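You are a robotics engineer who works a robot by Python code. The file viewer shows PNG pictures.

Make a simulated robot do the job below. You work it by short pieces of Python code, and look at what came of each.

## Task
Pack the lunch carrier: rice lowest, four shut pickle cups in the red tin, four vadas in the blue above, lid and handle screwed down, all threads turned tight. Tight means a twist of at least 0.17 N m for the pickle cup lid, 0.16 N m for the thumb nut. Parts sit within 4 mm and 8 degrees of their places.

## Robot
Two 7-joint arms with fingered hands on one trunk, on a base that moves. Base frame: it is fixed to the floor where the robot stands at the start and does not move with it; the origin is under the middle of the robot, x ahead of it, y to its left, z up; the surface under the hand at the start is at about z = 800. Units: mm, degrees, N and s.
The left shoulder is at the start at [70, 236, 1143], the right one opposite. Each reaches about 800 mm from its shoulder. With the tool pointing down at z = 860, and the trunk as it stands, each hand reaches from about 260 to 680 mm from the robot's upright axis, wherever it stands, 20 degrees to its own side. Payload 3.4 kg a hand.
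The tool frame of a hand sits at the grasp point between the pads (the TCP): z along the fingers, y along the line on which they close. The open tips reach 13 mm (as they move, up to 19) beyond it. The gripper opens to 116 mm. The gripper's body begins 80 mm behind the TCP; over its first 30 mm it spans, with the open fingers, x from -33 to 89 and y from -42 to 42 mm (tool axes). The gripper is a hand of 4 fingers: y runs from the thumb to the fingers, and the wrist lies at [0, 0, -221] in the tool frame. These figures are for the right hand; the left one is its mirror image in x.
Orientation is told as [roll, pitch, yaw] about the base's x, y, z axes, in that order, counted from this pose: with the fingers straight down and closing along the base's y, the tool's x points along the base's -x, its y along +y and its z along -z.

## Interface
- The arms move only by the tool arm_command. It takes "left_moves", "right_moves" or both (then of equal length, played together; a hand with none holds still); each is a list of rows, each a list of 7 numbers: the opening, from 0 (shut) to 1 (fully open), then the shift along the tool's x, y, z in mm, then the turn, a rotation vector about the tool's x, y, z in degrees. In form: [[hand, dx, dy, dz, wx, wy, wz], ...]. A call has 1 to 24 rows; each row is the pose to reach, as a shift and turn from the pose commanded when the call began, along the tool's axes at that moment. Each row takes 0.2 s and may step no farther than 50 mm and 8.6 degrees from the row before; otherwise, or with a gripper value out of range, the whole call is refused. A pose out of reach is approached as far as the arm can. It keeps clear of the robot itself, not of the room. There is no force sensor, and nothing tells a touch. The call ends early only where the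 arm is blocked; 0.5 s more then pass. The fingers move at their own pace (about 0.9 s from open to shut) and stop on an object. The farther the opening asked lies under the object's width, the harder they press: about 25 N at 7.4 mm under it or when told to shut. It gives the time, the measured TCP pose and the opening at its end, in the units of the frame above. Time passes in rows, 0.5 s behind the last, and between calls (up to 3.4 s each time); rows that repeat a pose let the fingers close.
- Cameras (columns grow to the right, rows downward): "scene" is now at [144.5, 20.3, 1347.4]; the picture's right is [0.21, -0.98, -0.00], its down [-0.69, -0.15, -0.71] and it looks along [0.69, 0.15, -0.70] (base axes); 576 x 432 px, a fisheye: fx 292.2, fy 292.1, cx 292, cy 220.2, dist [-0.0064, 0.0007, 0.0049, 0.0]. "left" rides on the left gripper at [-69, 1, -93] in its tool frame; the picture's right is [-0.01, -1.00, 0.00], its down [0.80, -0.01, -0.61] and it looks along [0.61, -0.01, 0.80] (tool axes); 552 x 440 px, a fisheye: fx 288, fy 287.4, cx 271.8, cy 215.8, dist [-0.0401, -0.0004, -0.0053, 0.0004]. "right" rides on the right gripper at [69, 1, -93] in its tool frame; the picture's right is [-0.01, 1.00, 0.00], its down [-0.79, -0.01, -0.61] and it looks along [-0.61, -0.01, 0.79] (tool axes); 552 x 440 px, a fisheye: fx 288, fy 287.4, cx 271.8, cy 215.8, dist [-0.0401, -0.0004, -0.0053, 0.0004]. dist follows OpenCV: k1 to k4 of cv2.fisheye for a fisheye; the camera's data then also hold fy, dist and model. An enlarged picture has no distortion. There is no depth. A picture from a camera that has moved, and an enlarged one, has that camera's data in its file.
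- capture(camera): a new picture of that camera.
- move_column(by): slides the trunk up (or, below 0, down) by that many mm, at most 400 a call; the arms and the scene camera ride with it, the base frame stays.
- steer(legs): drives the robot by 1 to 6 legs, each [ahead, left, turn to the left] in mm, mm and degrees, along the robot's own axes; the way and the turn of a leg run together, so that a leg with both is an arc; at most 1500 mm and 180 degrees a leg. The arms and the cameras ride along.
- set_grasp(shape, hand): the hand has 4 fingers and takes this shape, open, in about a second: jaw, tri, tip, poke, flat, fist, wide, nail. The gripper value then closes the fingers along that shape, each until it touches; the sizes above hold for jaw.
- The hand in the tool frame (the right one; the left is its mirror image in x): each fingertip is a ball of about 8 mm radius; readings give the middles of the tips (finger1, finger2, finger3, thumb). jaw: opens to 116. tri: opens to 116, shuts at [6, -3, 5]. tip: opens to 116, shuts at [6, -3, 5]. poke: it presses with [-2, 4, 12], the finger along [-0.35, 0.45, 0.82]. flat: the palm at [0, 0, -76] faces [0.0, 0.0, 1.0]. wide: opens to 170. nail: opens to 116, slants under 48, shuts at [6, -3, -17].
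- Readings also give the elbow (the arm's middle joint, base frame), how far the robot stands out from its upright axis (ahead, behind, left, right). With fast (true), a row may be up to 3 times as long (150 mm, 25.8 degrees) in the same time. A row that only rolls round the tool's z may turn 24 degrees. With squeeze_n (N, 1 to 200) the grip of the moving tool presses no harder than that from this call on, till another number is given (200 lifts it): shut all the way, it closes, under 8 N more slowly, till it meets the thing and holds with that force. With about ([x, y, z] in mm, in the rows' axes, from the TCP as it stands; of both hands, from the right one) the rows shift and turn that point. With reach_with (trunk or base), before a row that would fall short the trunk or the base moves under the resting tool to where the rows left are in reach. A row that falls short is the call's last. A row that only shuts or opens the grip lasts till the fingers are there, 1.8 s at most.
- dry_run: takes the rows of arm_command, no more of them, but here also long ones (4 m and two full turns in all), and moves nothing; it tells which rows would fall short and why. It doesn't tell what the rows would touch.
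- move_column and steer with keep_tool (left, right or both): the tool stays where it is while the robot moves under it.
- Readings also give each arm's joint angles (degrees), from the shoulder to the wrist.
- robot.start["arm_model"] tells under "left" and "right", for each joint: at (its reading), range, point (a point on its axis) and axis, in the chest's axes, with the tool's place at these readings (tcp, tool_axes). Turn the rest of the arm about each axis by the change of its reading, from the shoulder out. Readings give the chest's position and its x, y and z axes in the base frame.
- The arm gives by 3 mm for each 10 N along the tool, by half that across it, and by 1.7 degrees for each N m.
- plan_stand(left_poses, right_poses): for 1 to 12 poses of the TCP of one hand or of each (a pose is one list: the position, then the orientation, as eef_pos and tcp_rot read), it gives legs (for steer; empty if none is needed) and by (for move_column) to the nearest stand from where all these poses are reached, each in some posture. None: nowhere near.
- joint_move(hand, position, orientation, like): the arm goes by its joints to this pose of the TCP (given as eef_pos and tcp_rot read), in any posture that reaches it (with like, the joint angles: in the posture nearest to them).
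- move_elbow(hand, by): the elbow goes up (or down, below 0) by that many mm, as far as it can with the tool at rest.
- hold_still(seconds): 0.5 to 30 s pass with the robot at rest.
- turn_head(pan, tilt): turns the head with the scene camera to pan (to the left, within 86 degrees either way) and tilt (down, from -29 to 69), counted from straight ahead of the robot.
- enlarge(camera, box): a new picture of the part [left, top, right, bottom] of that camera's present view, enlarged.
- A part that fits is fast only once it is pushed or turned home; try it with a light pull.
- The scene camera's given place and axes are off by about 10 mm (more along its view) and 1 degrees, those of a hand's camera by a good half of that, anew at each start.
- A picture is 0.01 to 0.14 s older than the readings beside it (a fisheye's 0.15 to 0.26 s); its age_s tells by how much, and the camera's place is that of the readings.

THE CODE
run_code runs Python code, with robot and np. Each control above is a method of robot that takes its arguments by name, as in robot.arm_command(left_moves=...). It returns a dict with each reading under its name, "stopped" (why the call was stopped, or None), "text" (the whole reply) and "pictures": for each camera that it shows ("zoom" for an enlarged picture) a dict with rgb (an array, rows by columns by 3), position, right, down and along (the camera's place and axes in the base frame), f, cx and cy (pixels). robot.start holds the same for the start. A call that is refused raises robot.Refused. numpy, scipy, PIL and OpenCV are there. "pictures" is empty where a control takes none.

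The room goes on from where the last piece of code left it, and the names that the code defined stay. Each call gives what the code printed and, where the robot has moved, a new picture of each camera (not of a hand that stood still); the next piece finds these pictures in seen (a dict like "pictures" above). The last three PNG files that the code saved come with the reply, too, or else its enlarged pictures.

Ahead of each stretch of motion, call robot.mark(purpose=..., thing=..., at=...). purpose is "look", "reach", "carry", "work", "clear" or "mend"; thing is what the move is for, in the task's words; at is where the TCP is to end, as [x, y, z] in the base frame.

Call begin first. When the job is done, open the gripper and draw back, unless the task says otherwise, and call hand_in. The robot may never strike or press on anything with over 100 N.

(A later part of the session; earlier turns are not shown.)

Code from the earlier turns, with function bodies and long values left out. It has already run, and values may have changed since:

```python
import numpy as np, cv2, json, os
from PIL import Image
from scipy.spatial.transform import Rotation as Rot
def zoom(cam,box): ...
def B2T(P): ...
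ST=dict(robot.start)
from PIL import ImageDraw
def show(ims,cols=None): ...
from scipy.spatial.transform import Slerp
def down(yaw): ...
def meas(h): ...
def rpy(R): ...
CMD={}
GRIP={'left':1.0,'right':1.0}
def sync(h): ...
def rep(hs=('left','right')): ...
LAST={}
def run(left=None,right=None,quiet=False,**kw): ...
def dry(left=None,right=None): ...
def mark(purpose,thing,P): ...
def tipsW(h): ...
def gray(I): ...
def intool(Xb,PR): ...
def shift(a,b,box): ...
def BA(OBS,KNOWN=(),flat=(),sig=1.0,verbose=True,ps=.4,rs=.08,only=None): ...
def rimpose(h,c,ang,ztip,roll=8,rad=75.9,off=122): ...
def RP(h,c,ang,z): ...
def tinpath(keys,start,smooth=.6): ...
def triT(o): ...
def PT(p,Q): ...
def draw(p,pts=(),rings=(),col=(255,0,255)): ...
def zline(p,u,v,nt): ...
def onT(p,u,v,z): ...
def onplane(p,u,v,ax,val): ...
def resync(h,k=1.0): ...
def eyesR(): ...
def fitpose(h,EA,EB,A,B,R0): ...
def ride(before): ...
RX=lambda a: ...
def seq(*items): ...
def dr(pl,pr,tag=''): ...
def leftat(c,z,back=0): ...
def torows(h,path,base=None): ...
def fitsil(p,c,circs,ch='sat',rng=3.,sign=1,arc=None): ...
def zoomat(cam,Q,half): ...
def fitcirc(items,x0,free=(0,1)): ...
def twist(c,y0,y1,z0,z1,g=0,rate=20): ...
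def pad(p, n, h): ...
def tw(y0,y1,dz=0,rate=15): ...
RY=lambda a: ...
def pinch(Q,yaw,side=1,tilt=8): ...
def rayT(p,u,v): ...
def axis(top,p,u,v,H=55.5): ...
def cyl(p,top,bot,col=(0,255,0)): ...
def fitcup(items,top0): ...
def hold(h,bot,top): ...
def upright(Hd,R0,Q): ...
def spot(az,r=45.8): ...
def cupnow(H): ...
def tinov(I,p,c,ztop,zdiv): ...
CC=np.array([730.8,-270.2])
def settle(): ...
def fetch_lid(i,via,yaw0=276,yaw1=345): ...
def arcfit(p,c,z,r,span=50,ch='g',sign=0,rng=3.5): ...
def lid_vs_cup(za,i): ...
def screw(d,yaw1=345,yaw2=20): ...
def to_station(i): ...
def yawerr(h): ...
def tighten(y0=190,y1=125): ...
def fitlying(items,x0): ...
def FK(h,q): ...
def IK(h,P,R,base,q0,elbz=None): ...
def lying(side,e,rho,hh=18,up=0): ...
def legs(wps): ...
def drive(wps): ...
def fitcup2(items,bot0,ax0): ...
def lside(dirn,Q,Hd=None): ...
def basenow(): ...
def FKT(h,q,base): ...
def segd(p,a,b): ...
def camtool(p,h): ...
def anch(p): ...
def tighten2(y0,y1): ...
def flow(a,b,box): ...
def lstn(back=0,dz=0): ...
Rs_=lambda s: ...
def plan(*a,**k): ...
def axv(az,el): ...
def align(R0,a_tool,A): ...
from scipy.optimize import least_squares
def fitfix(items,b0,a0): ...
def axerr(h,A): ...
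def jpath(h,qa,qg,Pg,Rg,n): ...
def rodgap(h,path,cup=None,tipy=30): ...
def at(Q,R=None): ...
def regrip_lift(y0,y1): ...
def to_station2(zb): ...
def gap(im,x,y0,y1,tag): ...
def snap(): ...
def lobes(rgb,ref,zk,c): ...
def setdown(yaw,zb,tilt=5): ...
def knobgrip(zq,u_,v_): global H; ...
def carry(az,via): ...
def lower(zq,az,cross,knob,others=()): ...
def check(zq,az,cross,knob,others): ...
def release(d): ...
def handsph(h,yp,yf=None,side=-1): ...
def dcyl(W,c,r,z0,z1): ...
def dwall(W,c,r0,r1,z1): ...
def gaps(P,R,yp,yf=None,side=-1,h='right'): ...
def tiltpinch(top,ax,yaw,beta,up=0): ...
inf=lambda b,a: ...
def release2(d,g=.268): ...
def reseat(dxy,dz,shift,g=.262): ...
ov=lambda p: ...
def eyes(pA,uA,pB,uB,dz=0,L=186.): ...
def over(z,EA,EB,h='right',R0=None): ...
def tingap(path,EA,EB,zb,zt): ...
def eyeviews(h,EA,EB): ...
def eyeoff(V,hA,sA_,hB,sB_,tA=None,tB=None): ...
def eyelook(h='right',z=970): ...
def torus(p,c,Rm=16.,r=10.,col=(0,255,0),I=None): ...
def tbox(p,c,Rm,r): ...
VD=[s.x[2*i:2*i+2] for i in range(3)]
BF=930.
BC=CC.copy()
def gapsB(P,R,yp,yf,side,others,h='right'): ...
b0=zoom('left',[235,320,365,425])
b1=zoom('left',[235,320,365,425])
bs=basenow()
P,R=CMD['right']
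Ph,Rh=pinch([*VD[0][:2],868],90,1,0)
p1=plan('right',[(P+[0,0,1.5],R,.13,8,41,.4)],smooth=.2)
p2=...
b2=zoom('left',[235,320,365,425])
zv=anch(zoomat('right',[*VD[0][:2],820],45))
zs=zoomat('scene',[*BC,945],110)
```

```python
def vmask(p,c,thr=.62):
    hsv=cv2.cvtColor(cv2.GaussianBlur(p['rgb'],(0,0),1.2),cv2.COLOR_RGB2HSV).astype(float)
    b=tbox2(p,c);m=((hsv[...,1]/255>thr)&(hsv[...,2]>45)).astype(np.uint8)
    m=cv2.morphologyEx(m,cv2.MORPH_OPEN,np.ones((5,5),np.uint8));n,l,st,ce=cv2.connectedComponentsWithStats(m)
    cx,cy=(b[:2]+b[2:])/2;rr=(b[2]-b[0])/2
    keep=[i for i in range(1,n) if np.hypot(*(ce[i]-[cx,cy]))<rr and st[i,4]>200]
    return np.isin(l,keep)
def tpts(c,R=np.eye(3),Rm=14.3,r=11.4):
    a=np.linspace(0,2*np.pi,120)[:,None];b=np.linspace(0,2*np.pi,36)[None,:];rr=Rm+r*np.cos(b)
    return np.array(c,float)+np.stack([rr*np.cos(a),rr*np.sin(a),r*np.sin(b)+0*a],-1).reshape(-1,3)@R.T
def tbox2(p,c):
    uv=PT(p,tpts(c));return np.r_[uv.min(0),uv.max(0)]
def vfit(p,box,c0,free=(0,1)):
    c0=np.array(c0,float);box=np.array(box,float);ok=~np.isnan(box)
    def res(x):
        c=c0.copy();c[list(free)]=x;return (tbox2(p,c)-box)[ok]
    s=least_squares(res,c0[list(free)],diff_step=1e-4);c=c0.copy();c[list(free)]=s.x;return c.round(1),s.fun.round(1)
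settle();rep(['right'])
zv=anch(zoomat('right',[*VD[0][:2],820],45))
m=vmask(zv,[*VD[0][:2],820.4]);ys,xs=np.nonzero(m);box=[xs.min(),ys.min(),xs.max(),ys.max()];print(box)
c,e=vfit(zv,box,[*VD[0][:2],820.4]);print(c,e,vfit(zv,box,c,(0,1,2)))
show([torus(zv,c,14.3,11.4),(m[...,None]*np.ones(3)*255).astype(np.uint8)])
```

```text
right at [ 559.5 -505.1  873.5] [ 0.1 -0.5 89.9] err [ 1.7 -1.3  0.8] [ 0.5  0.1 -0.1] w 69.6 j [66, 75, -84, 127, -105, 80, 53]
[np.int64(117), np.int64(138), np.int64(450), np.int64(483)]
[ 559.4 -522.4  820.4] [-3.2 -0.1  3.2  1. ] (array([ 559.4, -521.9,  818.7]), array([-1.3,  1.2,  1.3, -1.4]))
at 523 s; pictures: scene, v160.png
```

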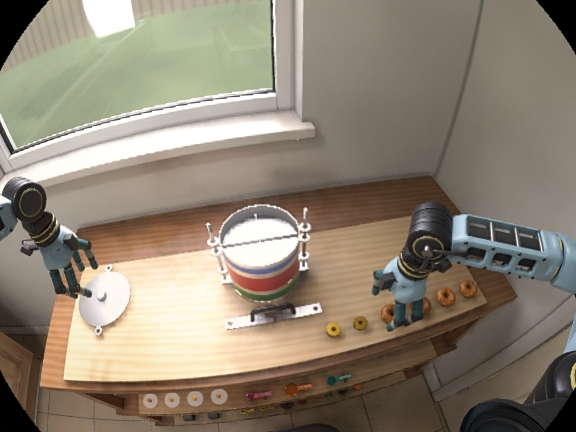

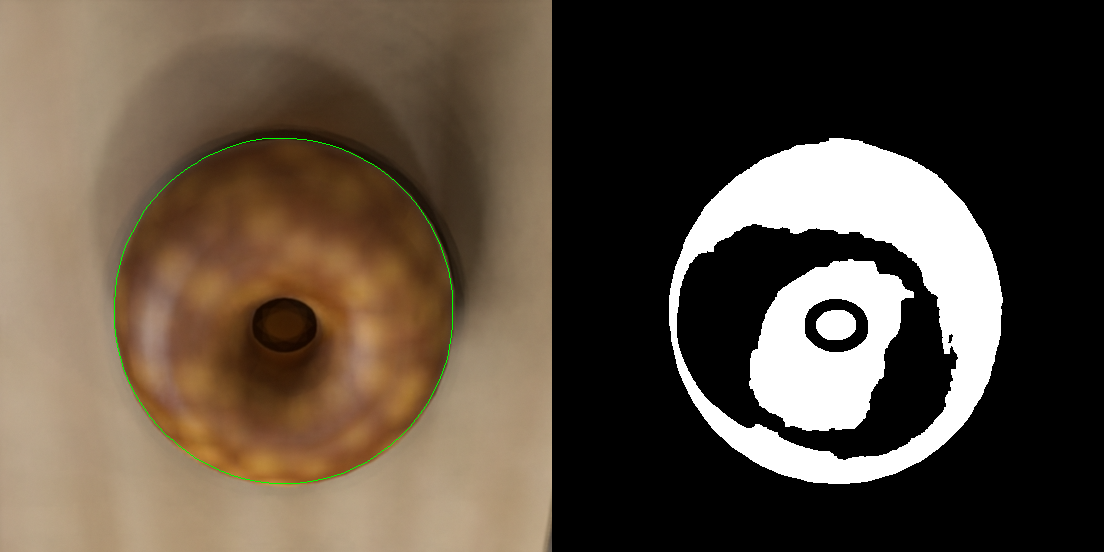

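```python
resync('right')
Pg,Rg=pinch([559.4,-522.3,821.6],90,1,0)
mark('reach','vada',Pg)
run(right=plan('right',[(Pg+[0,0,12],Rg,.56,120),(Pg,Rg,.56,50)])+[(Pg,Rg,.36)],squeeze_n=10)
print(np.array(ST['right_fingertips']).round(1));print(tipsW('right'))
pv=anch(zoom('right',[170,50,370,250]));show([pv['rgb']])
```

```text
right at [ 558.3 -500.2  825.2] [ 0.1 -0.4 89.9] err [-1.1  3.1 -1.1] [ 0.4  0.1 -0.1] w 41.1 j [61, 72, -87, 123, -111, 75, 54]
[[ 19.   29.8   5.1]
 [-18.5  19.9   2.5]
 [-18.9 -19.6   2.6]
 [ 19.  -30.6   3.8]]
[[ 528.5 -519.1  820. ]
 [ 538.5 -481.6  822.9]
 [ 578.  -481.3  822.7]
 [ 588.9 -519.2  821.2]]
at 526 s; pictures: scene, right, v161.png
```

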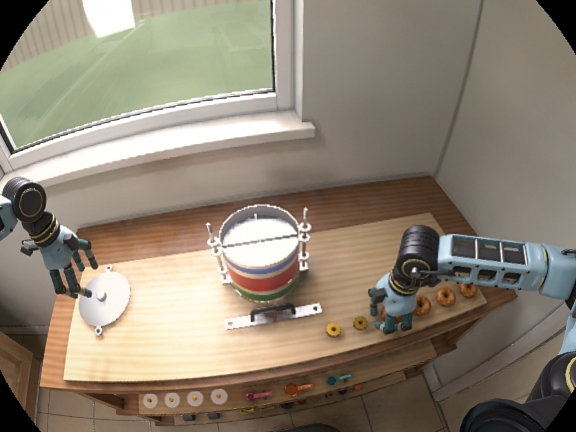

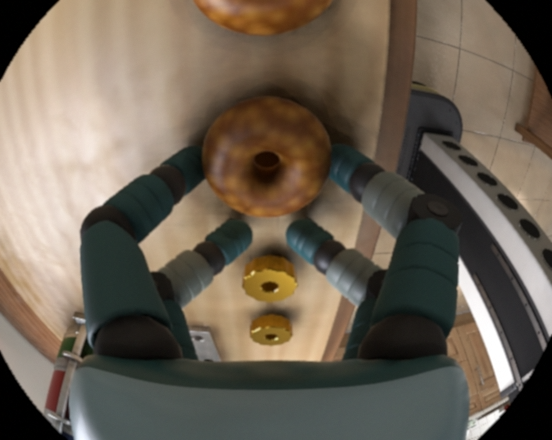

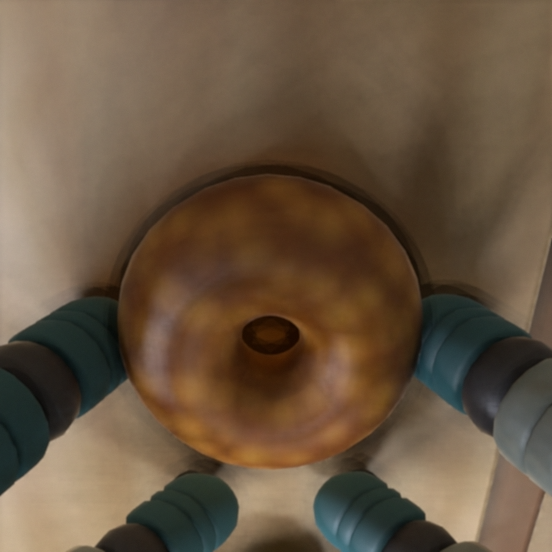

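```python
print(vfit(pv,[118,174,423,467],[559.4,-522.3,820.4]),vfit(pv,[118,174,423,467],[559.4,-522.3,820.4],(0,1,2)))
T=tipsW('right');show([draw(pv,pts=T)])
print(LAST['r']['text'][:900])
```

```text
(array([ 558.6, -520.4,  820.4]), array([ 0.5,  0.1, -0.5, -0.4])) (array([ 558.6, -520.5,  820.7]), array([ 0.1, -0.1, -0.1,  0.1]))
clock: 525.8
left_eef_pos: [597.7, 339.4, 958.9]
left_tcp_rot: [0.2, 0.2, 110.9]
left_width: 52.1
left_shape: jaw
left_fingertips: [[-18.5, 33.6, 4.3], [19.4, 33.8, 4.5], [18.3, -34.3, 4.1], [-19.1, -34.1, 3.2]]
left_joint angles: [115.3, 63.9, -123.2, 97.6, 99.8, -78.6, -149.7]
left_elbow: [298.1, 359.9, 1237.7]
right_eef_pos: [696.7, -276.6, 825.2]
right_tcp_rot: [0.1, -0.4, 110.1]
right_width: 41.1
right_shape: jaw
right_fingertips: [[19.0, 29.8, 5.1], [-18.5, 19.9, 2.5], [-18.9, -19.6, 2.6], [19.0, -30.6, 3.8]]
right_joint angles: [61.1, 71.7, -86.8, 123.2, -111.0, 74.6, 53.7]
right_elbow: [590.5, -550.4, 1136.3]
right joints allow a turn about the tool's z of: [120.0, -220.0]
trunk travel left (down, up): [-697.0, 243.0]
robot x, y, heading: [266.3, -152.4, 19.9]
stands out: [546.0, 263.0, 543.0, 552.0]
chest position: [267.4, -150.4, 1189.0]
chest axes: [[0.9401, 0.341, -0.0023], [
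at 526 s; pictures: v162.png
```

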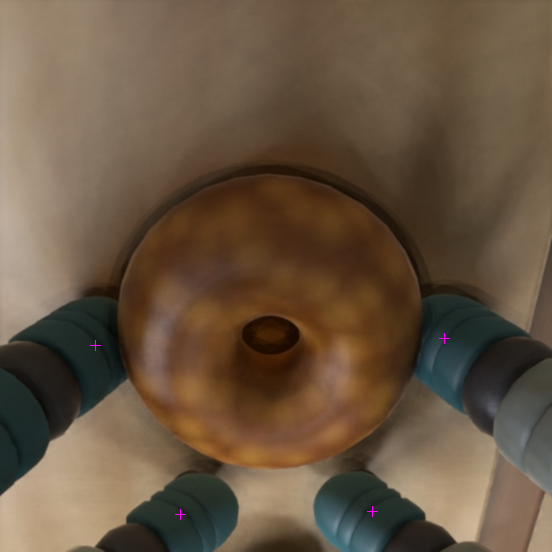

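```python
def best(az,side,others,yaws,tilts=(0,),yo=34.5,mg=2.5):
    out=[]
    for yaw in yaws:
        for tl in tilts:
            for hz in np.arange(2,30,1.):
                P,R=pinch([*spot(az),BF+11.4+hz],yaw,side,tl)
                g1=gapsB(P,R,30.2,20,side,others);g2=gapsB(P,R,yo,yo,side,others)
                g={k:min(g1[k],g2[k]) for k in g1}
                if min(g['div'],g['vada'])>=mg and g['wall']>=mg:
                    if g['rod']>=4: out.append((hz,-min(g.values()),yaw,tl,g))
                    break
    out.sort(key=lambda o:(o[0],o[1]));return out[:4]
for az,side,oth,yw in((315,1,[],range(105,166,3)),(135,-1,[spot(315)],range(105,166,3)),(225,1,[spot(315),spot(135)],range(15,76,3)),(45,-1,[spot(315),spot(135),spot(225)],range(15,76,3))):
    print(az)
    for o in best(az,side,oth,yw,(0,5,10,15,20)): print('  ',o)
```

```text
315
   (np.float64(11.0), -3.1, 135, 0, {'wall': 6.5, 'rod': 5.9, 'div': 3.1, 'vada': 59.0})
   (np.float64(11.0), -2.8, 132, 5, {'wall': 4.3, 'rod': 4.7, 'div': 2.8, 'vada': 59.0})
   (np.float64(11.0), -2.7, 132, 0, {'wall': 5.1, 'rod': 9.1, 'div': 2.7, 'vada': 59.0})
   (np.float64(11.0), -2.5, 129, 5, {'wall': 2.9, 'rod': 7.9, 'div': 2.5, 'vada': 59.0})
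135
   (np.float64(11.0), -2.7, 132, 0, {'wall': 5.1, 'rod': 6.6, 'div': 2.7, 'vada': 22.9})
   (np.float64(11.0), -2.5, 129, 5, {'wall': 2.9, 'rod': 5.4, 'div': 2.5, 'vada': 22.6})
   (np.float64(12.0), -3.2, 129, 0, {'wall': 4.1, 'rod': 9.8, 'div': 3.2, 'vada': 21.7})
   (np.float64(12.0), -2.8, 126, 0, {'wall': 2.8, 'rod': 13.0, 'div': 3.1, 'vada': 20.5})
225
   (np.float64(16.0), -2.8, 57, 15, {'wall': 2.8, 'rod': 4.0, 'div': 6.6, 'vada': 4.0})
   (np.float64(17.0), -3.0, 60, 15, {'wall': 3.0, 'rod': 7.4, 'div': 7.4, 'vada': 5.5})
   (np.float64(17.0), -2.7, 60, 10, {'wall': 3.3, 'rod': 11.8, 'div': 7.6, 'vada': 2.7})
   (np.float64(18.0), -2.9, 57, 10, {'wall': 4.6, 'rod': 8.9, 'div': 8.8, 'vada': 2.9})
45
   (np.float64(16.0), -2.8, 57, 15, {'wall': 2.8, 'rod': 4.0, 'div': 6.6, 'vada': 4.0})
   (np.float64(17.0), -3.0, 60, 15, {'wall': 3.0, 'rod': 7.1, 'div': 7.4, 'vada': 5.5})
   (np.float64(17.0), -2.7, 60, 10, {'wall': 3.3, 'rod': 11.5, 'div': 7.6, 'vada': 2.7})
   (np.float64(18.0), -2.9, 57, 10, {'wall': 4.6, 'rod': 8.9, 'div': 8.8, 'vada': 2.9})
at 526 s; pictures: none, as the robot has not moved
```

```python
resync('right')
P,R=CMD['right']
def vpose(az,hz,yaw,side,tl,off=(0,0,0)):
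    Pp,Rp=pinch([*spot(az),BF+11.4+hz],yaw,side,tl);return Pp-Rp@np.array(off,float),Rp
Pt,Rt=vpose(315,36,132,1,0)
for hz in range(12,90,10): print(hz,gapsB(*vpose(315,hz,132,1,0),30.2,20,1,[]))
pa=plan('right',[(P+[0,0,14],R,.36,45),(P+[15,15,110],down(96),.36,220),([660,-400,1040],down(118),.36,240),([Pt[0]-8,Pt[1]-4,1045],Rt,.36,200),([*Pt[:2],1025],Rt,.36,120),(Pt,Rt,.36,100)])
print(len(pa),rodgap('right',pa,tipy=30))
mark('carry','vada',Pt)
run(right=pa)
pv=anch(zoom('right',[120,10,420,310]));zs=zoomat('scene',[*BC,960],110)
show([draw(pv,pts=[[*BC,940]],rings=[([*BC,960],78.2),([*spot(315),941],25.7)]),zs['rgb']]);print(ST['right_fingertips'])
```

```text
12 {'wall': 8.1, 'rod': 9.9, 'div': 4.9, 'vada': 59.0}
22 {'wall': 11.2, 'rod': 12.3, 'div': 13.7, 'vada': 59.0}
32 {'wall': 15.3, 'rod': 15.1, 'div': 23.5, 'vada': 59.0}
42 {'wall': 20.8, 'rod': 18.7, 'div': 33.4, 'vada': 59.0}
52 {'wall': 28.3, 'rod': 22.4, 'div': 43.3, 'vada': 59.0}
62 {'wall': 37.0, 'rod': 25.7, 'div': 53.3, 'vada': 59.0}
72 {'wall': 46.2, 'rod': 28.8, 'div': 63.2, 'vada': 59.0}
82 {'wall': 55.6, 'rod': 32.7, 'div': 73.2, 'vada': 59.0}
16 (np.float64(15.9), 'row', 15, 'R', 'part', [19, 56, -36])
right at [ 751.3 -290.4  982.1] [ -0.2  -0.4 131.9] err [ 0.7 -2.1  0. ] [ 0.43  0.12 -0.1 ] w 42.0 j [86, 14, -80, 66, -97, 96, 9]
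[[19.1, 31.7, 4.8], [-18.8, 23.7, 4.3], [-18.3, -24.8, 4.2], [18.8, -31.0, 4.9]]
at 531 s; pictures: scene, right, v163.png
```

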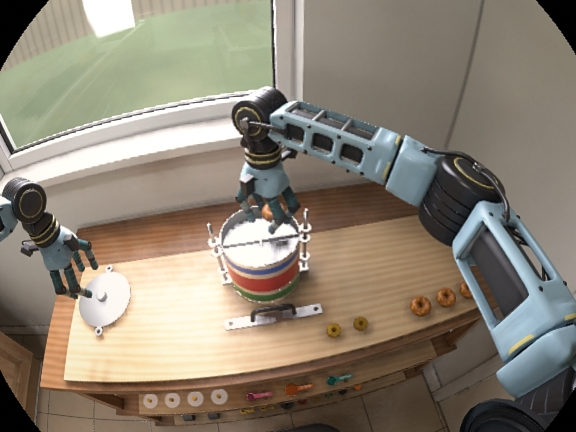

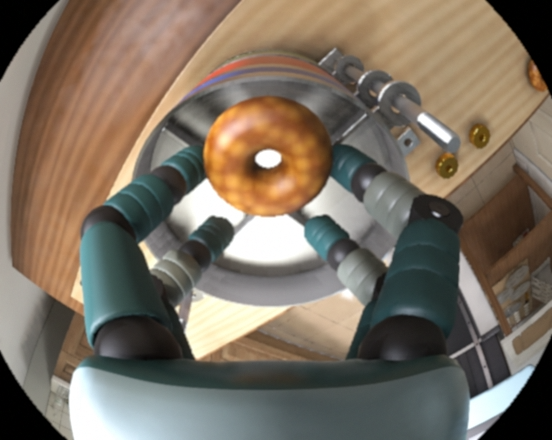

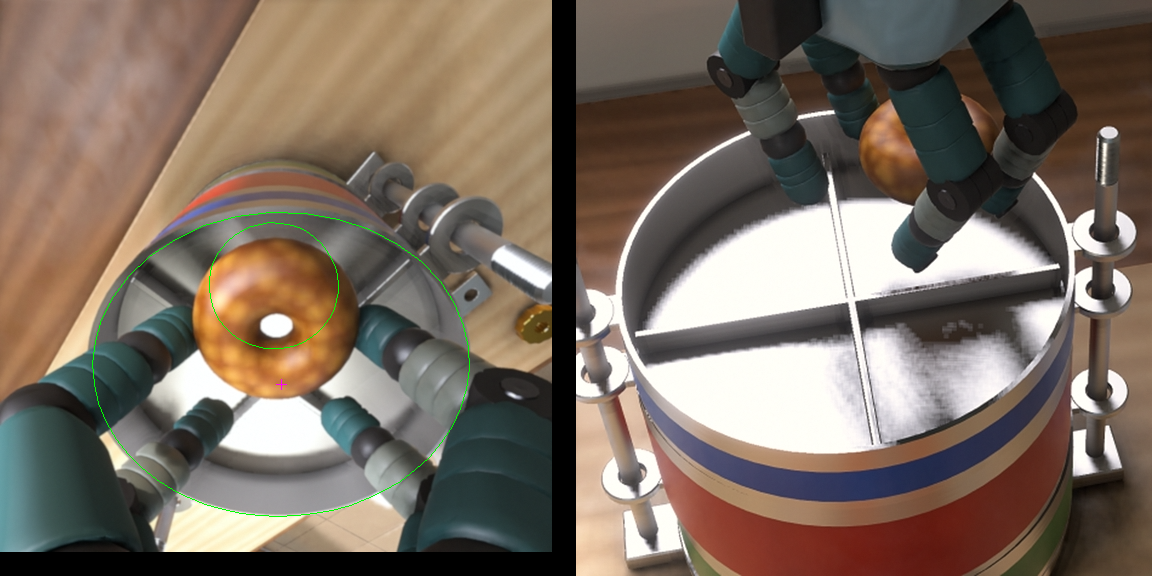

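```python
pv=anch(zoom('right',[150,60,390,300]))
P,R=meas('right');c0=P+R@[19,0,4.7]
I=draw(pv,pts=[[*BC,940]],rings=[([*BC,960],78.2)]);d=ImageDraw.Draw(I)
for a in(0.3,90.3):
    u=np.array([np.cos(np.radians(a)),np.sin(np.radians(a))]);uv=PT(pv,[[*(BC+s*u),940] for s in(-77,77)]);d.line([tuple(q) for q in uv],fill=(255,0,255))
I=torus(pv,c0,14.3,11.4,I=I)
show([I.resize((1104,1104),Image.LANCZOS)]);print(c0)
```

```text
[ 764.01768194 -304.50362417  977.26749922]
at 531 s; pictures: v164.png
```

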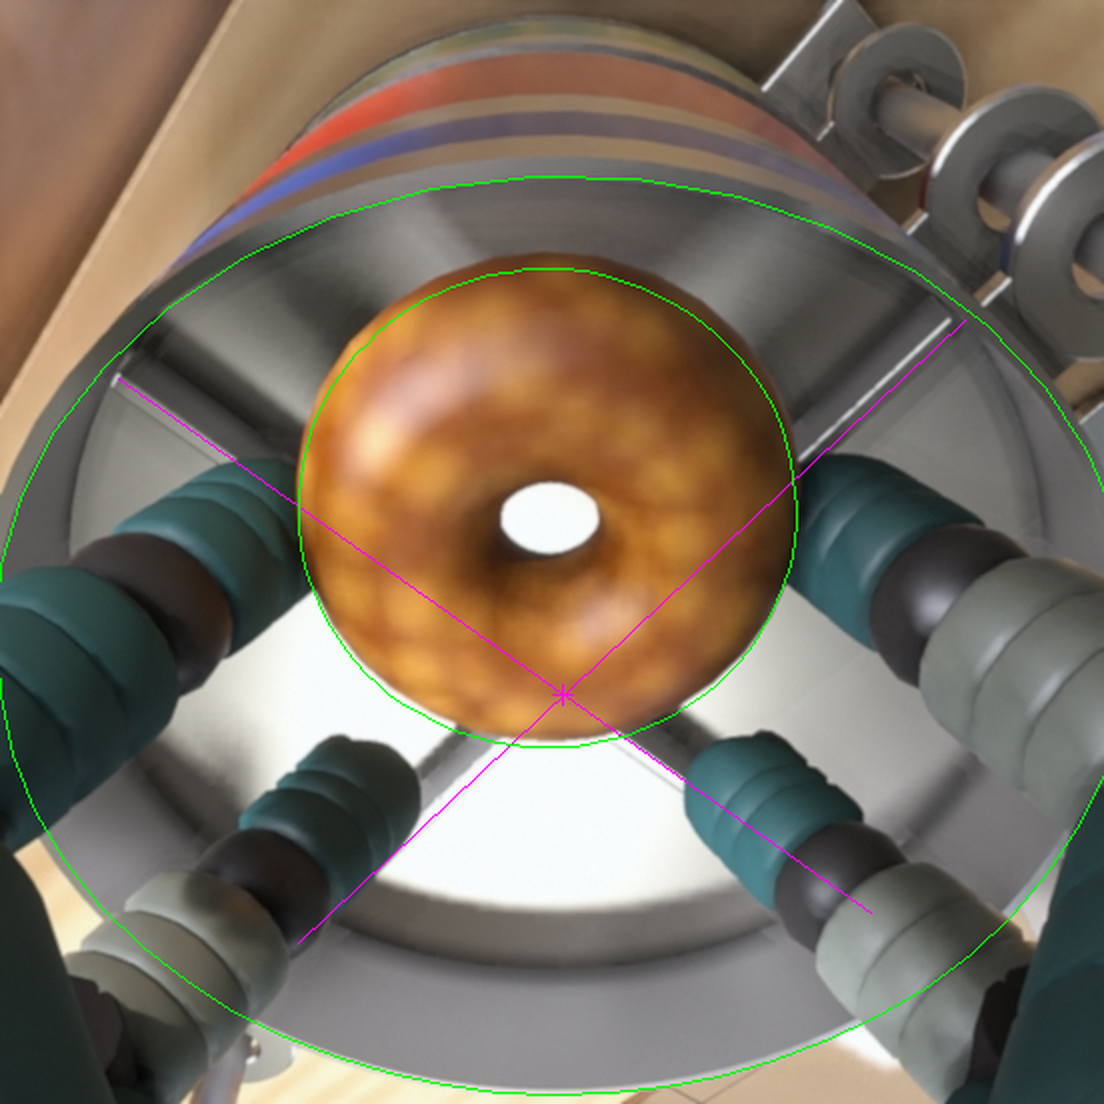

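```python
resync('right')
Pt,Rt=pinch([764.2,-301.7,953.2],132,1,0)
mark('carry','vada',Pt)
run(right=plan('right',[(Pt+[0,0,12],Rt,.36,60),(Pt,Rt,.36,40)],smooth=.3))
pv=anch(zoom('right',[150,60,390,300]));zs=zoomat('scene',[*BC,950],100)
P,R=meas('right');c0=P+R@[20.2,0,4.7]
def divs(p,c=None,I=None):
    c=BC if c is None else np.array(c)
    I=I or draw(p,rings=[([*c,960],78.2)]);d=ImageDraw.Draw(I)
    for a in(0.3,90.3):
        u=np.array([np.cos(np.radians(a)),np.sin(np.radians(a))]);uv=PT(p,[[*(c+s*u),940] for s in np.linspace(-77,77,9)]);d.line([tuple(q) for q in uv],fill=(255,0,255))
    return I
show([torus(pv,c0,14.3,11.4,I=divs(pv,[732.4,-270.4])),zs['rgb']]);print(c0)
```

```text
right at [ 750.8 -288.2  957.8] [ -0.2  -0.4 131.9] err [-0.7 -0.6 -0.1] [ 0.43  0.12 -0.1 ] w 42.0 j [84, 14, -82, 66, -98, 93, 9]
[ 764.25508713 -303.16475186  952.95912171]
at 532 s; pictures: scene, right, v165.png
```

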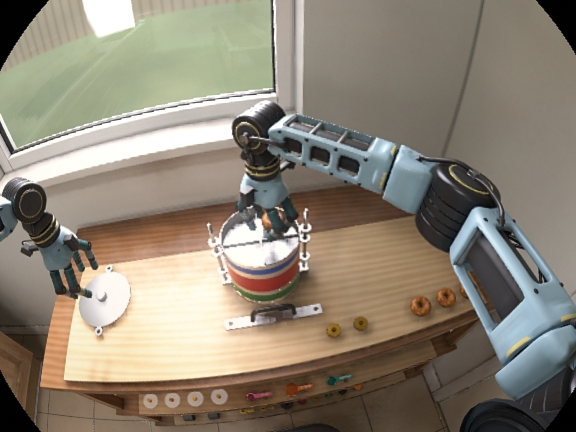

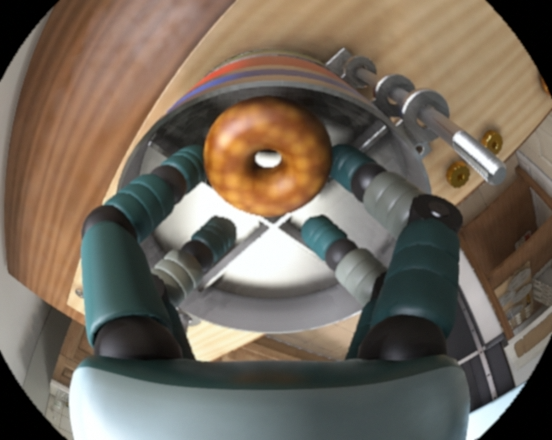

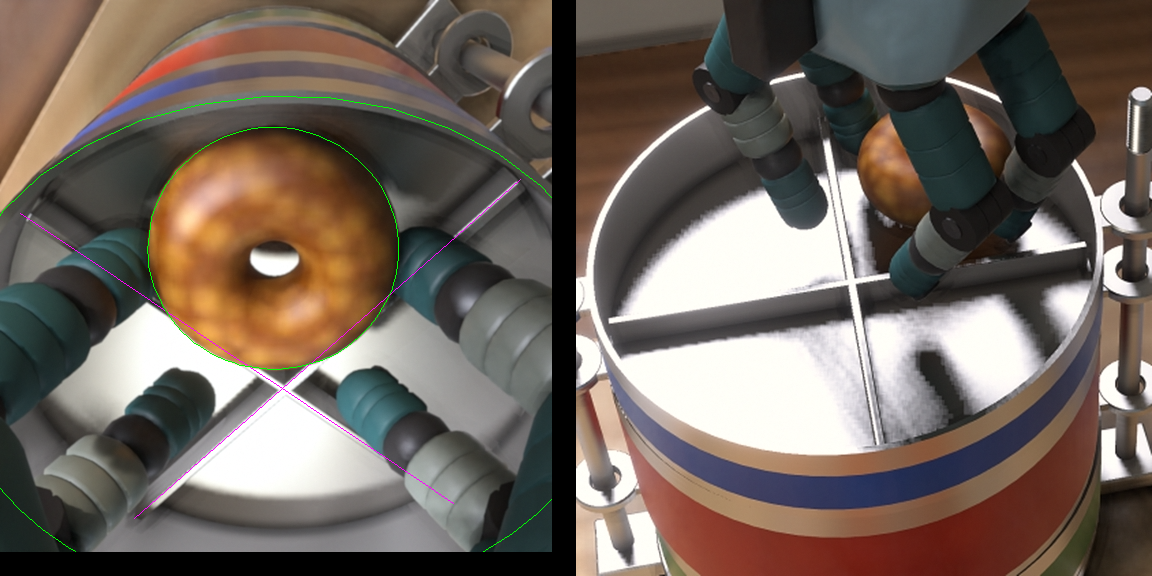

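```python
P,R=CMD['right']
mark('clear','vada',P)
run(right=[(P,R,.47)])
pv=anch(zoom('right',[150,60,390,300]));zs=zoomat('scene',[*BC,950],100)
BC2=np.array([732.4,-270.4])
def spot2(az,c=None): return spot(az)-CC+(BC2 if c is None else np.array(c))
show([torus(pv,[*spot2(315),941.4],14.3,11.4,I=divs(pv,BC2)),zs['rgb']]);print(ST['right_fingertips'])
```

```text
right at [ 750.8 -288.3  958. ] [ -0.2  -0.4 131.9] err [-0.7 -0.7  0.1] [ 0.43  0.12 -0.1 ] w 54.5 j [84, 14, -82, 66, -98, 93, 9]
[[18.8, 35.5, 4.7], [-19.0, 33.7, 3.4], [-18.5, -33.8, 4.0], [18.4, -35.2, 4.2]]
at 533 s; pictures: scene, right, v166.png
```

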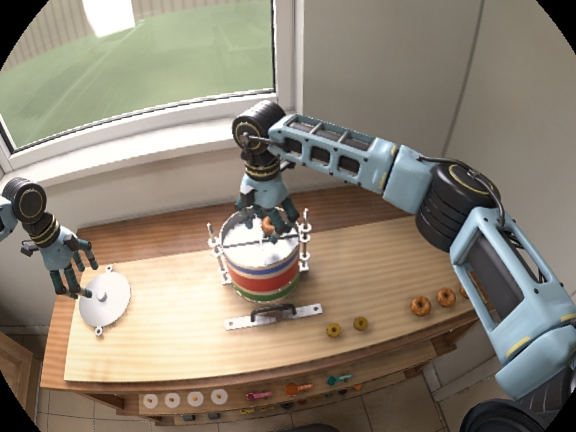

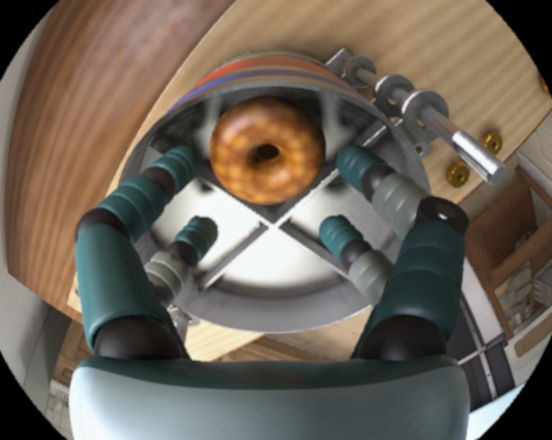

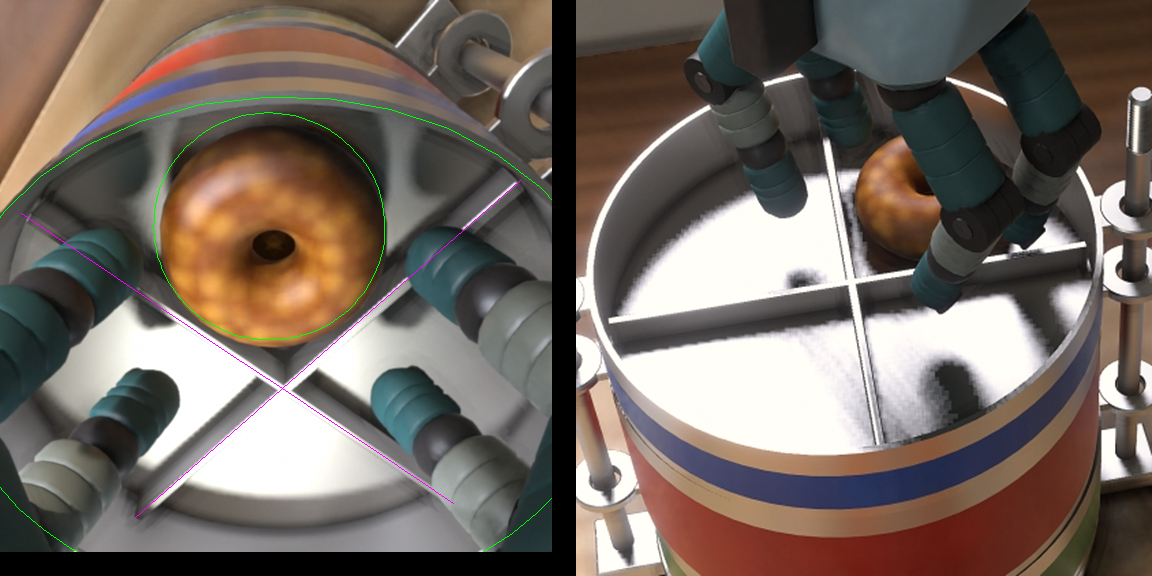

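```python
for fr in((0,1),(0,1,2)):
    c,e=vfit(pv,[160,125,385,347],[*spot2(315),941.4],fr);d=c[:2]-BC2;print(c,e,'r',np.linalg.norm(d).round(1),'az',np.degrees(np.arctan2(d[1],d[0])).round(1),'off',(c[:2]-spot2(315)).round(1))
z2=anch(zoom('right',[200,85,335,220]));show([torus(z2,c,14.3,11.4,I=divs(z2,BC2))])
```

```text
[ 762.9 -301.4  941.4] [-1.8  0.   1.9  0.6] r 43.5 az -45.5 off [-2.1  1.2]
[ 762.7 -301.1  940.2] [-0.7  0.7  0.7 -0.8] r 43.1 az -45.4 off [-2.3  1.5]
at 533 s; pictures: v167.png
```

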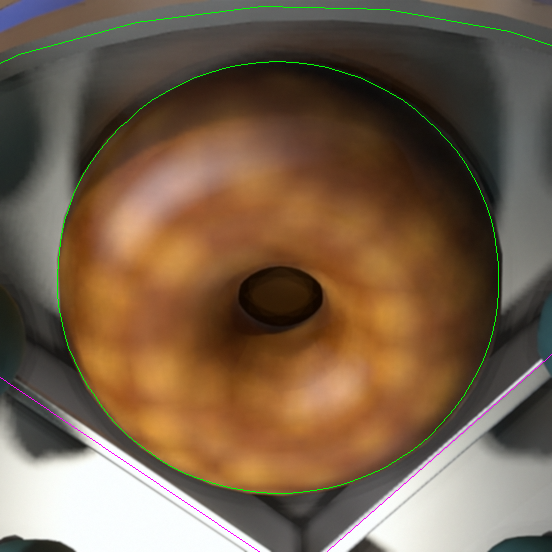

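```python
resync('right')
def tovada(k,side,tl=0,z=848):
    P,R=CMD['right'];Ph,Rh=pinch([*(VD[k][:2]+[1,1]),z],90,side,tl);y0=rpy(R)[2];g=GRIP['right']
    mid=np.r_[(P[:2]*.45+Ph[:2]*.55),1015]
    path=plan('right',[(P+[0,0,20],R,g,70),(np.r_[P[:2],1012],R,g,180),(np.r_[P[:2]+(Ph[:2]-P[:2])*.1,1040],down(y0+(90-y0)*.15),g,220),(np.r_[P[:2]+(Ph[:2]-P[:2])*.45,1035],down(y0+(90-y0)*.6),.56,240),(Ph+[0,0,60],Rh,.56,240),(Ph,Rh,.56,140)])
    print(len(path),rodgap('right',path,tipy=38));return path,Ph
def vlook(k):
    zv=anch(zoomat('right',[*VD[k][:2],820],45));c0=[*VD[k][:2],820.4]
    m=vmask(zv,c0);ys,xs=np.nonzero(m);box=[xs.min(),ys.min(),xs.max(),ys.max()]
    c,e=vfit(zv,box,c0);print(box,c,e,vfit(zv,box,c,(0,1,2)));return zv,c
pa,Ph=tovada(3,-1)
mark('clear','vada',pa[3][0]);run(right=pa[:4],quiet=True)
mark('reach','vada',Ph);run(right=pa[4:])
zv,c=vlook(3);zs=zoomat('scene',[*BC,945],100)
show([torus(zv,c,14.3,11.4),zs['rgb']]);print(B2T(np.array(ST['right_elbow'])))
```

```text
19 (np.float64(8.8), 'row', 0, 'R', 'part', [19, 64, -36])
right at [ 560.6 -764.1  850.9] [-0.  -0.1 89.9] err [ 0.4  2.3 -1.8] [ 0.1 -0.  -0.1] w 64.1 j [61, 93, -83, 95, -90, 68, 2]
[np.int64(98), np.int64(140), np.int64(431), np.int64(472)] [ 561.7 -747.4  820.4] [ -5.6   9.2   5.6 -11.4] (array([ 561.6, -748.4,  821.9]), array([-7.6,  7.9,  7.6, -9. ]))
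[ 276.02634836 -740.6676279  1187.2       ]
at 539 s; pictures: scene, right, v168.png
```

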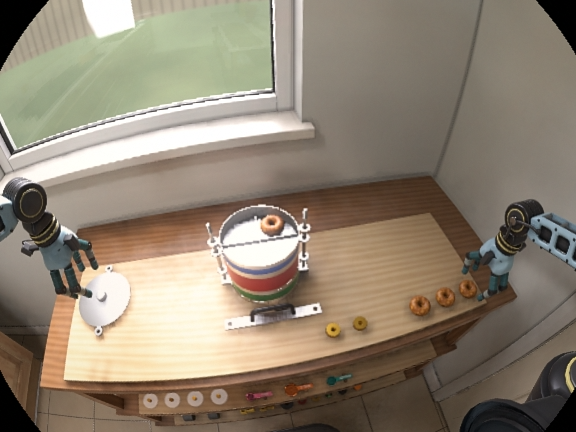

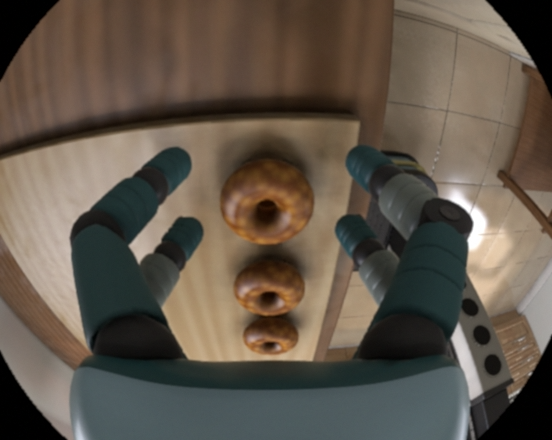

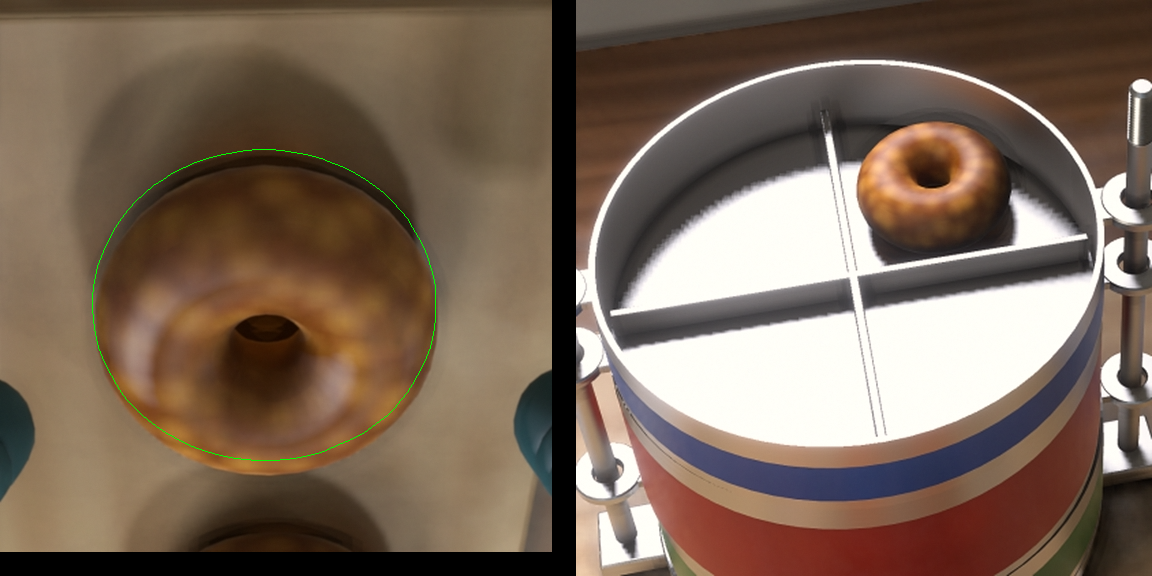

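```python
c,e=vfit(zv,[96,166,436,475],c);print(c,e)
resync('right')
Pg,Rg=pinch([*c[:2],821.9],90,-1,0)
mark('reach','vada',Pg)
run(right=plan('right',[(Pg+[0,0,10],Rg,.56,70),(Pg,Rg,.56,45)],smooth=.3)+[(Pg,Rg,.36)],squeeze_n=10)
print(tipsW('right'))
pv=anch(zoom('right',[180,130,360,310]));P,R=meas('right');show([torus(pv,[*(P+R@[-19,0,0])[:2],820.4],14.3,11.4)])
```

```text
[ 561.5 -744.7  820.4] [-0.2  1.2  0.2 -1.6]
right at [ 560.9 -763.5  827.6] [ 0.1  0.  90.1] err [-0.6  0.2  1. ] [-0.   0.1  0.1] w 42.3 j [59, 91, -84, 93, -91, 64, 2]
[[ 532.9 -782.7  821.5]
 [ 530.4 -744.9  822.6]
 [ 591.1 -744.   823.1]
 [ 590.6 -782.7  822.5]]
at 542 s; pictures: scene, right, v169.png
```

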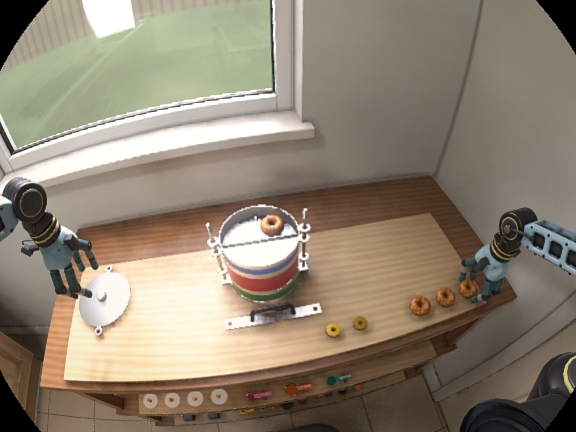

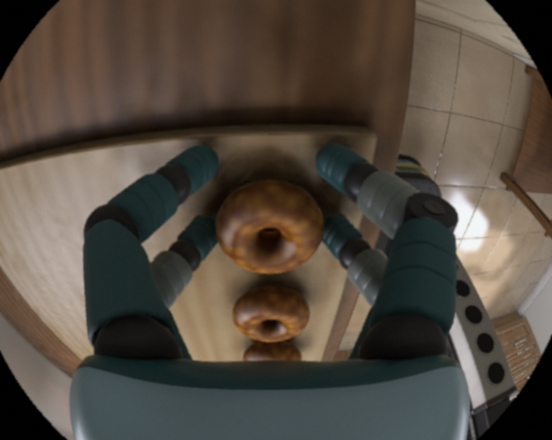

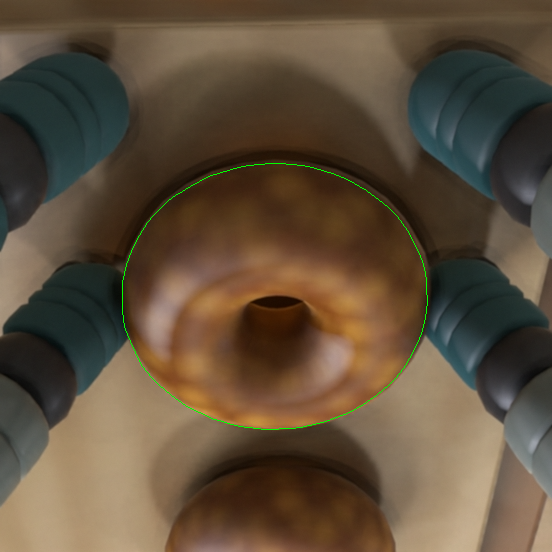

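```python
def totin(az,yaw,side,tl,hz,r=46.3):
    resync('right');P,R=CMD['right'];g=GRIP['right']
    Pt,Rt=pinch([*(spot(az,r)-CC+BC2),941.4+hz],yaw,side,tl)
    f=lambda s,z:np.r_[P[:2]+(Pt[:2]-P[:2])*s,z];sl=Slerp([0,1],Rot.from_matrix([R,Rt]));fr=lambda s:sl(s).as_matrix()
    pa=plan('right',[(P+[0,0,14],R,g,45),(f(.05,930),fr(.1),g,220),(f(.5,1042),fr(.6),g,240),(f(.96,1045),Rt,g,220),(f(1,1025),Rt,g,120),(Pt,Rt,g,100)])
    print(len(pa),rodgap('right',pa,tipy=30));return pa,Pt
pa,Pt=totin(135,131,-1,0,30)
mark('carry','vada',Pt);run(right=pa)
def tinlook(side,dx=0):
    pv=anch(zoom('right',[140,70,400,330] if side>0 else [140,110,400,370]));P,R=meas('right');c0=P+R@[19*side+dx,0,4.7]
    I=torus(pv,c0,14.3,11.4,I=divs(pv,BC2));print('vada by pinch',c0.round(1),np.array(ST['right_fingertips']).round(1).tolist());return pv,I,c0
pv,I,c0=tinlook(-1);show([I.resize((1104,1104),Image.LANCZOS)]);print(spot2(135))
```

```text
21 (np.float64(12.1), 'row', 20, 'L', 'part', [-19, -56, -36])
right at [ 713.  -252.5  977.7] [-1.000e-01 -1.000e-01  1.308e+02] err [ 1.  -0.3  1.6] [ 0.14 -0.01 -0.2 ] w 42.3 j [87, 13, -84, 75, -94, 94, 20]
vada by pinch [ 700.5 -238.1  973. ] [[19.1, 29.2, 4.6], [-19.1, 29.9, 5.7], [-19.2, -29.6, 5.0], [19.2, -29.7, 5.0]]
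[ 699.8453841  -238.18452261]
at 547 s; pictures: scene, right, v170.png
```

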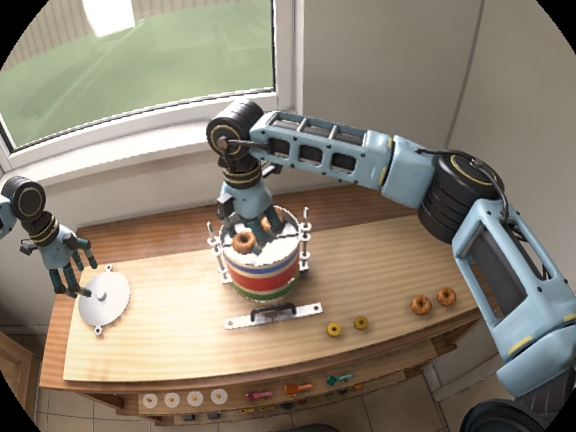

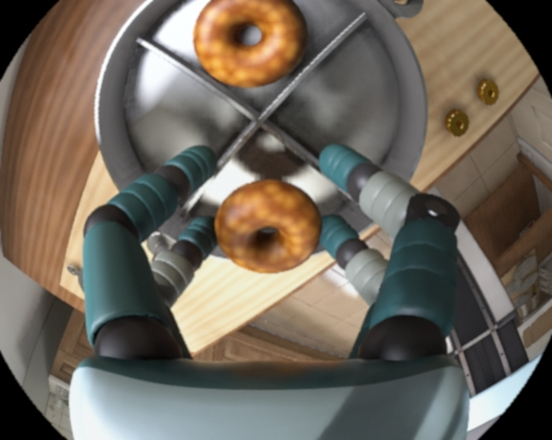

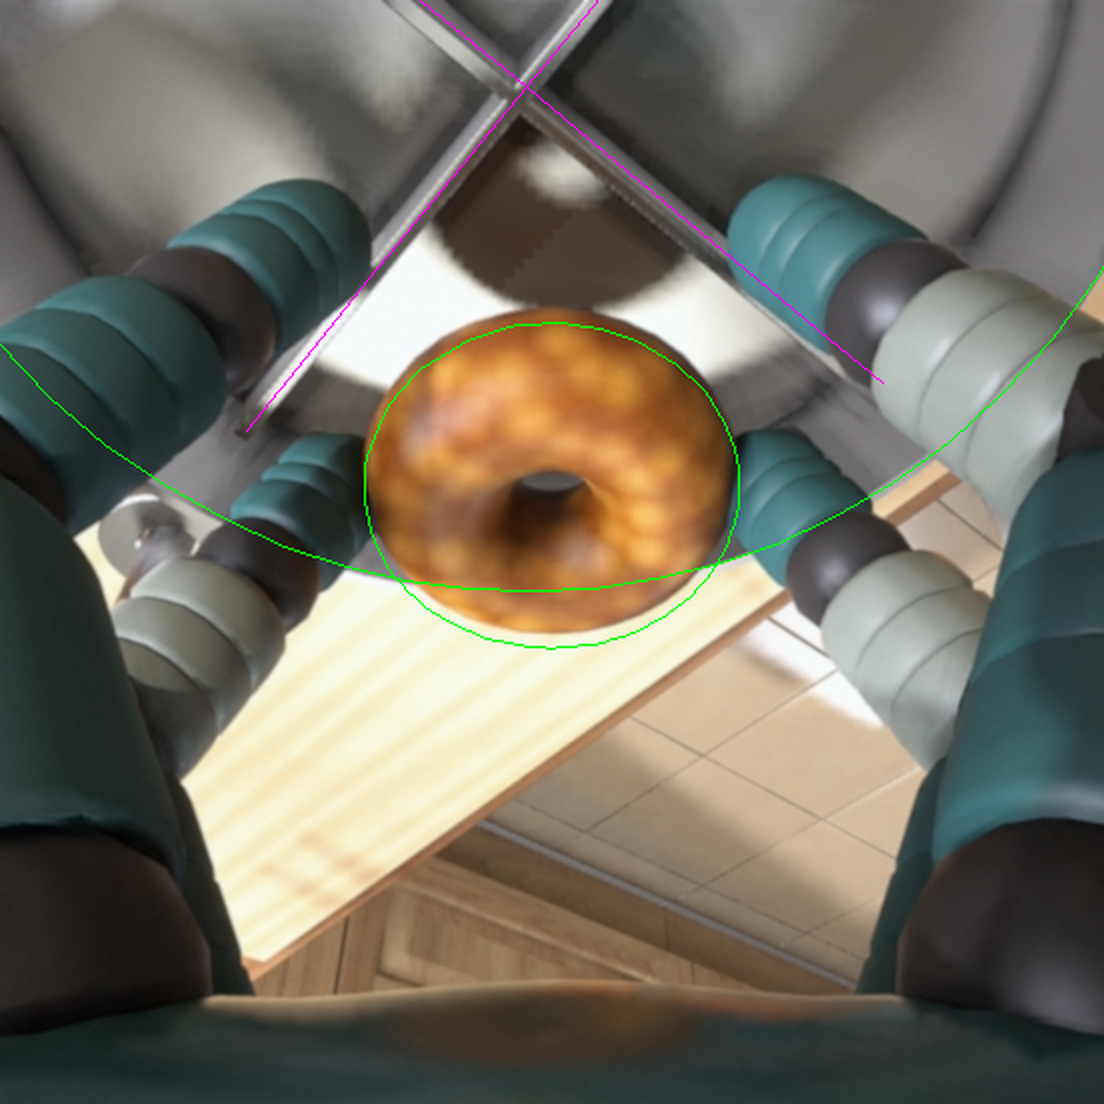

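```python
def lower_release(tgt,z,side,g=.47):
    resync('right');P,R=CMD['right'];Pm,Rm=meas('right');c=Pm+Rm@[19*side,0,4.7];Pt=P+(np.r_[tgt,z]-c)
    mark('carry','vada',Pt);run(right=plan('right',[(Pt+[0,0,9],R,GRIP['right'],50),(Pt,R,GRIP['right'],40)],smooth=.3))
    Pm,Rm=meas('right');c=Pm+Rm@[19*side,0,4.7];print('pinch at',c.round(1))
    if np.linalg.norm(c[:2]-tgt)>2.2: print('not released');return
    mark('clear','vada',Pt);run(right=[(Pt,R,g)],quiet=True)
lower_release([699.5,-237.0],953.6,-1)
pv=anch(zoom('right',[160,90,380,310]));zs=zoomat('scene',[*BC,950],100)
show([torus(pv,[*spot2(135),940.8],14.3,11.4,I=divs(pv,BC2)),zs['rgb']])
```

```text
right at [ 712.5 -252.8  957.5] [-1.000e-01 -1.000e-01  1.308e+02] err [ 0.6 -1.4 -0.8] [ 0.14 -0.01 -0.2 ] w 42.2 j [86, 13, -85, 75, -95, 92, 20]
pinch at [ 700.1 -238.4  952.8]
at 550 s; pictures: scene, right, v171.png
```

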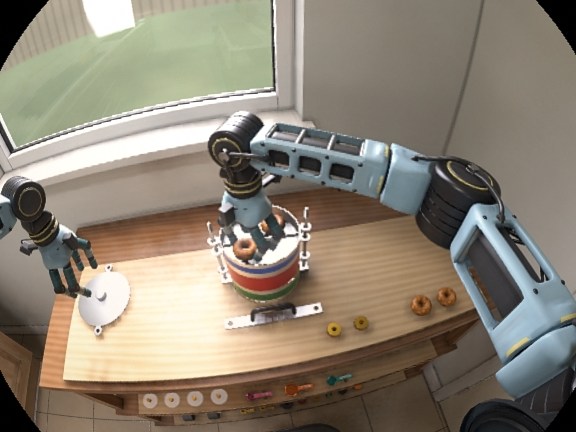

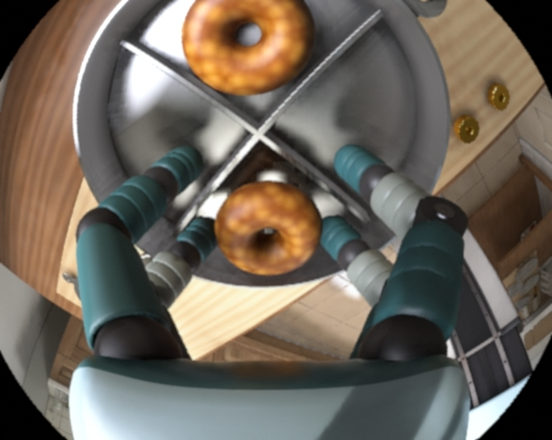

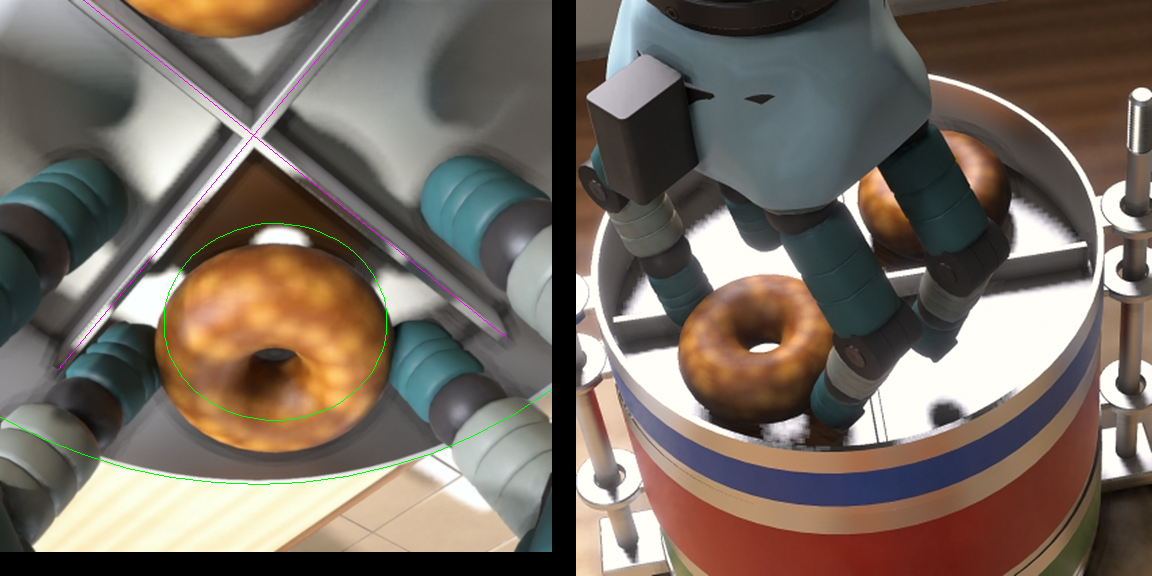

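```python
print(ST['right_fingertips'],ST['right_width'])
pv=anch(zoom('right',[160,90,380,310]));show([torus(pv,[*spot2(135),940.8],14.3,11.4,I=divs(pv,BC2))])
```

```text
[[17.6, 34.3, 4.2], [-18.5, 30.5, 4.1], [-18.6, -31.5, 3.4], [19.8, -35.1, 5.7]] 51.6
at 550 s; pictures: v172.png
```

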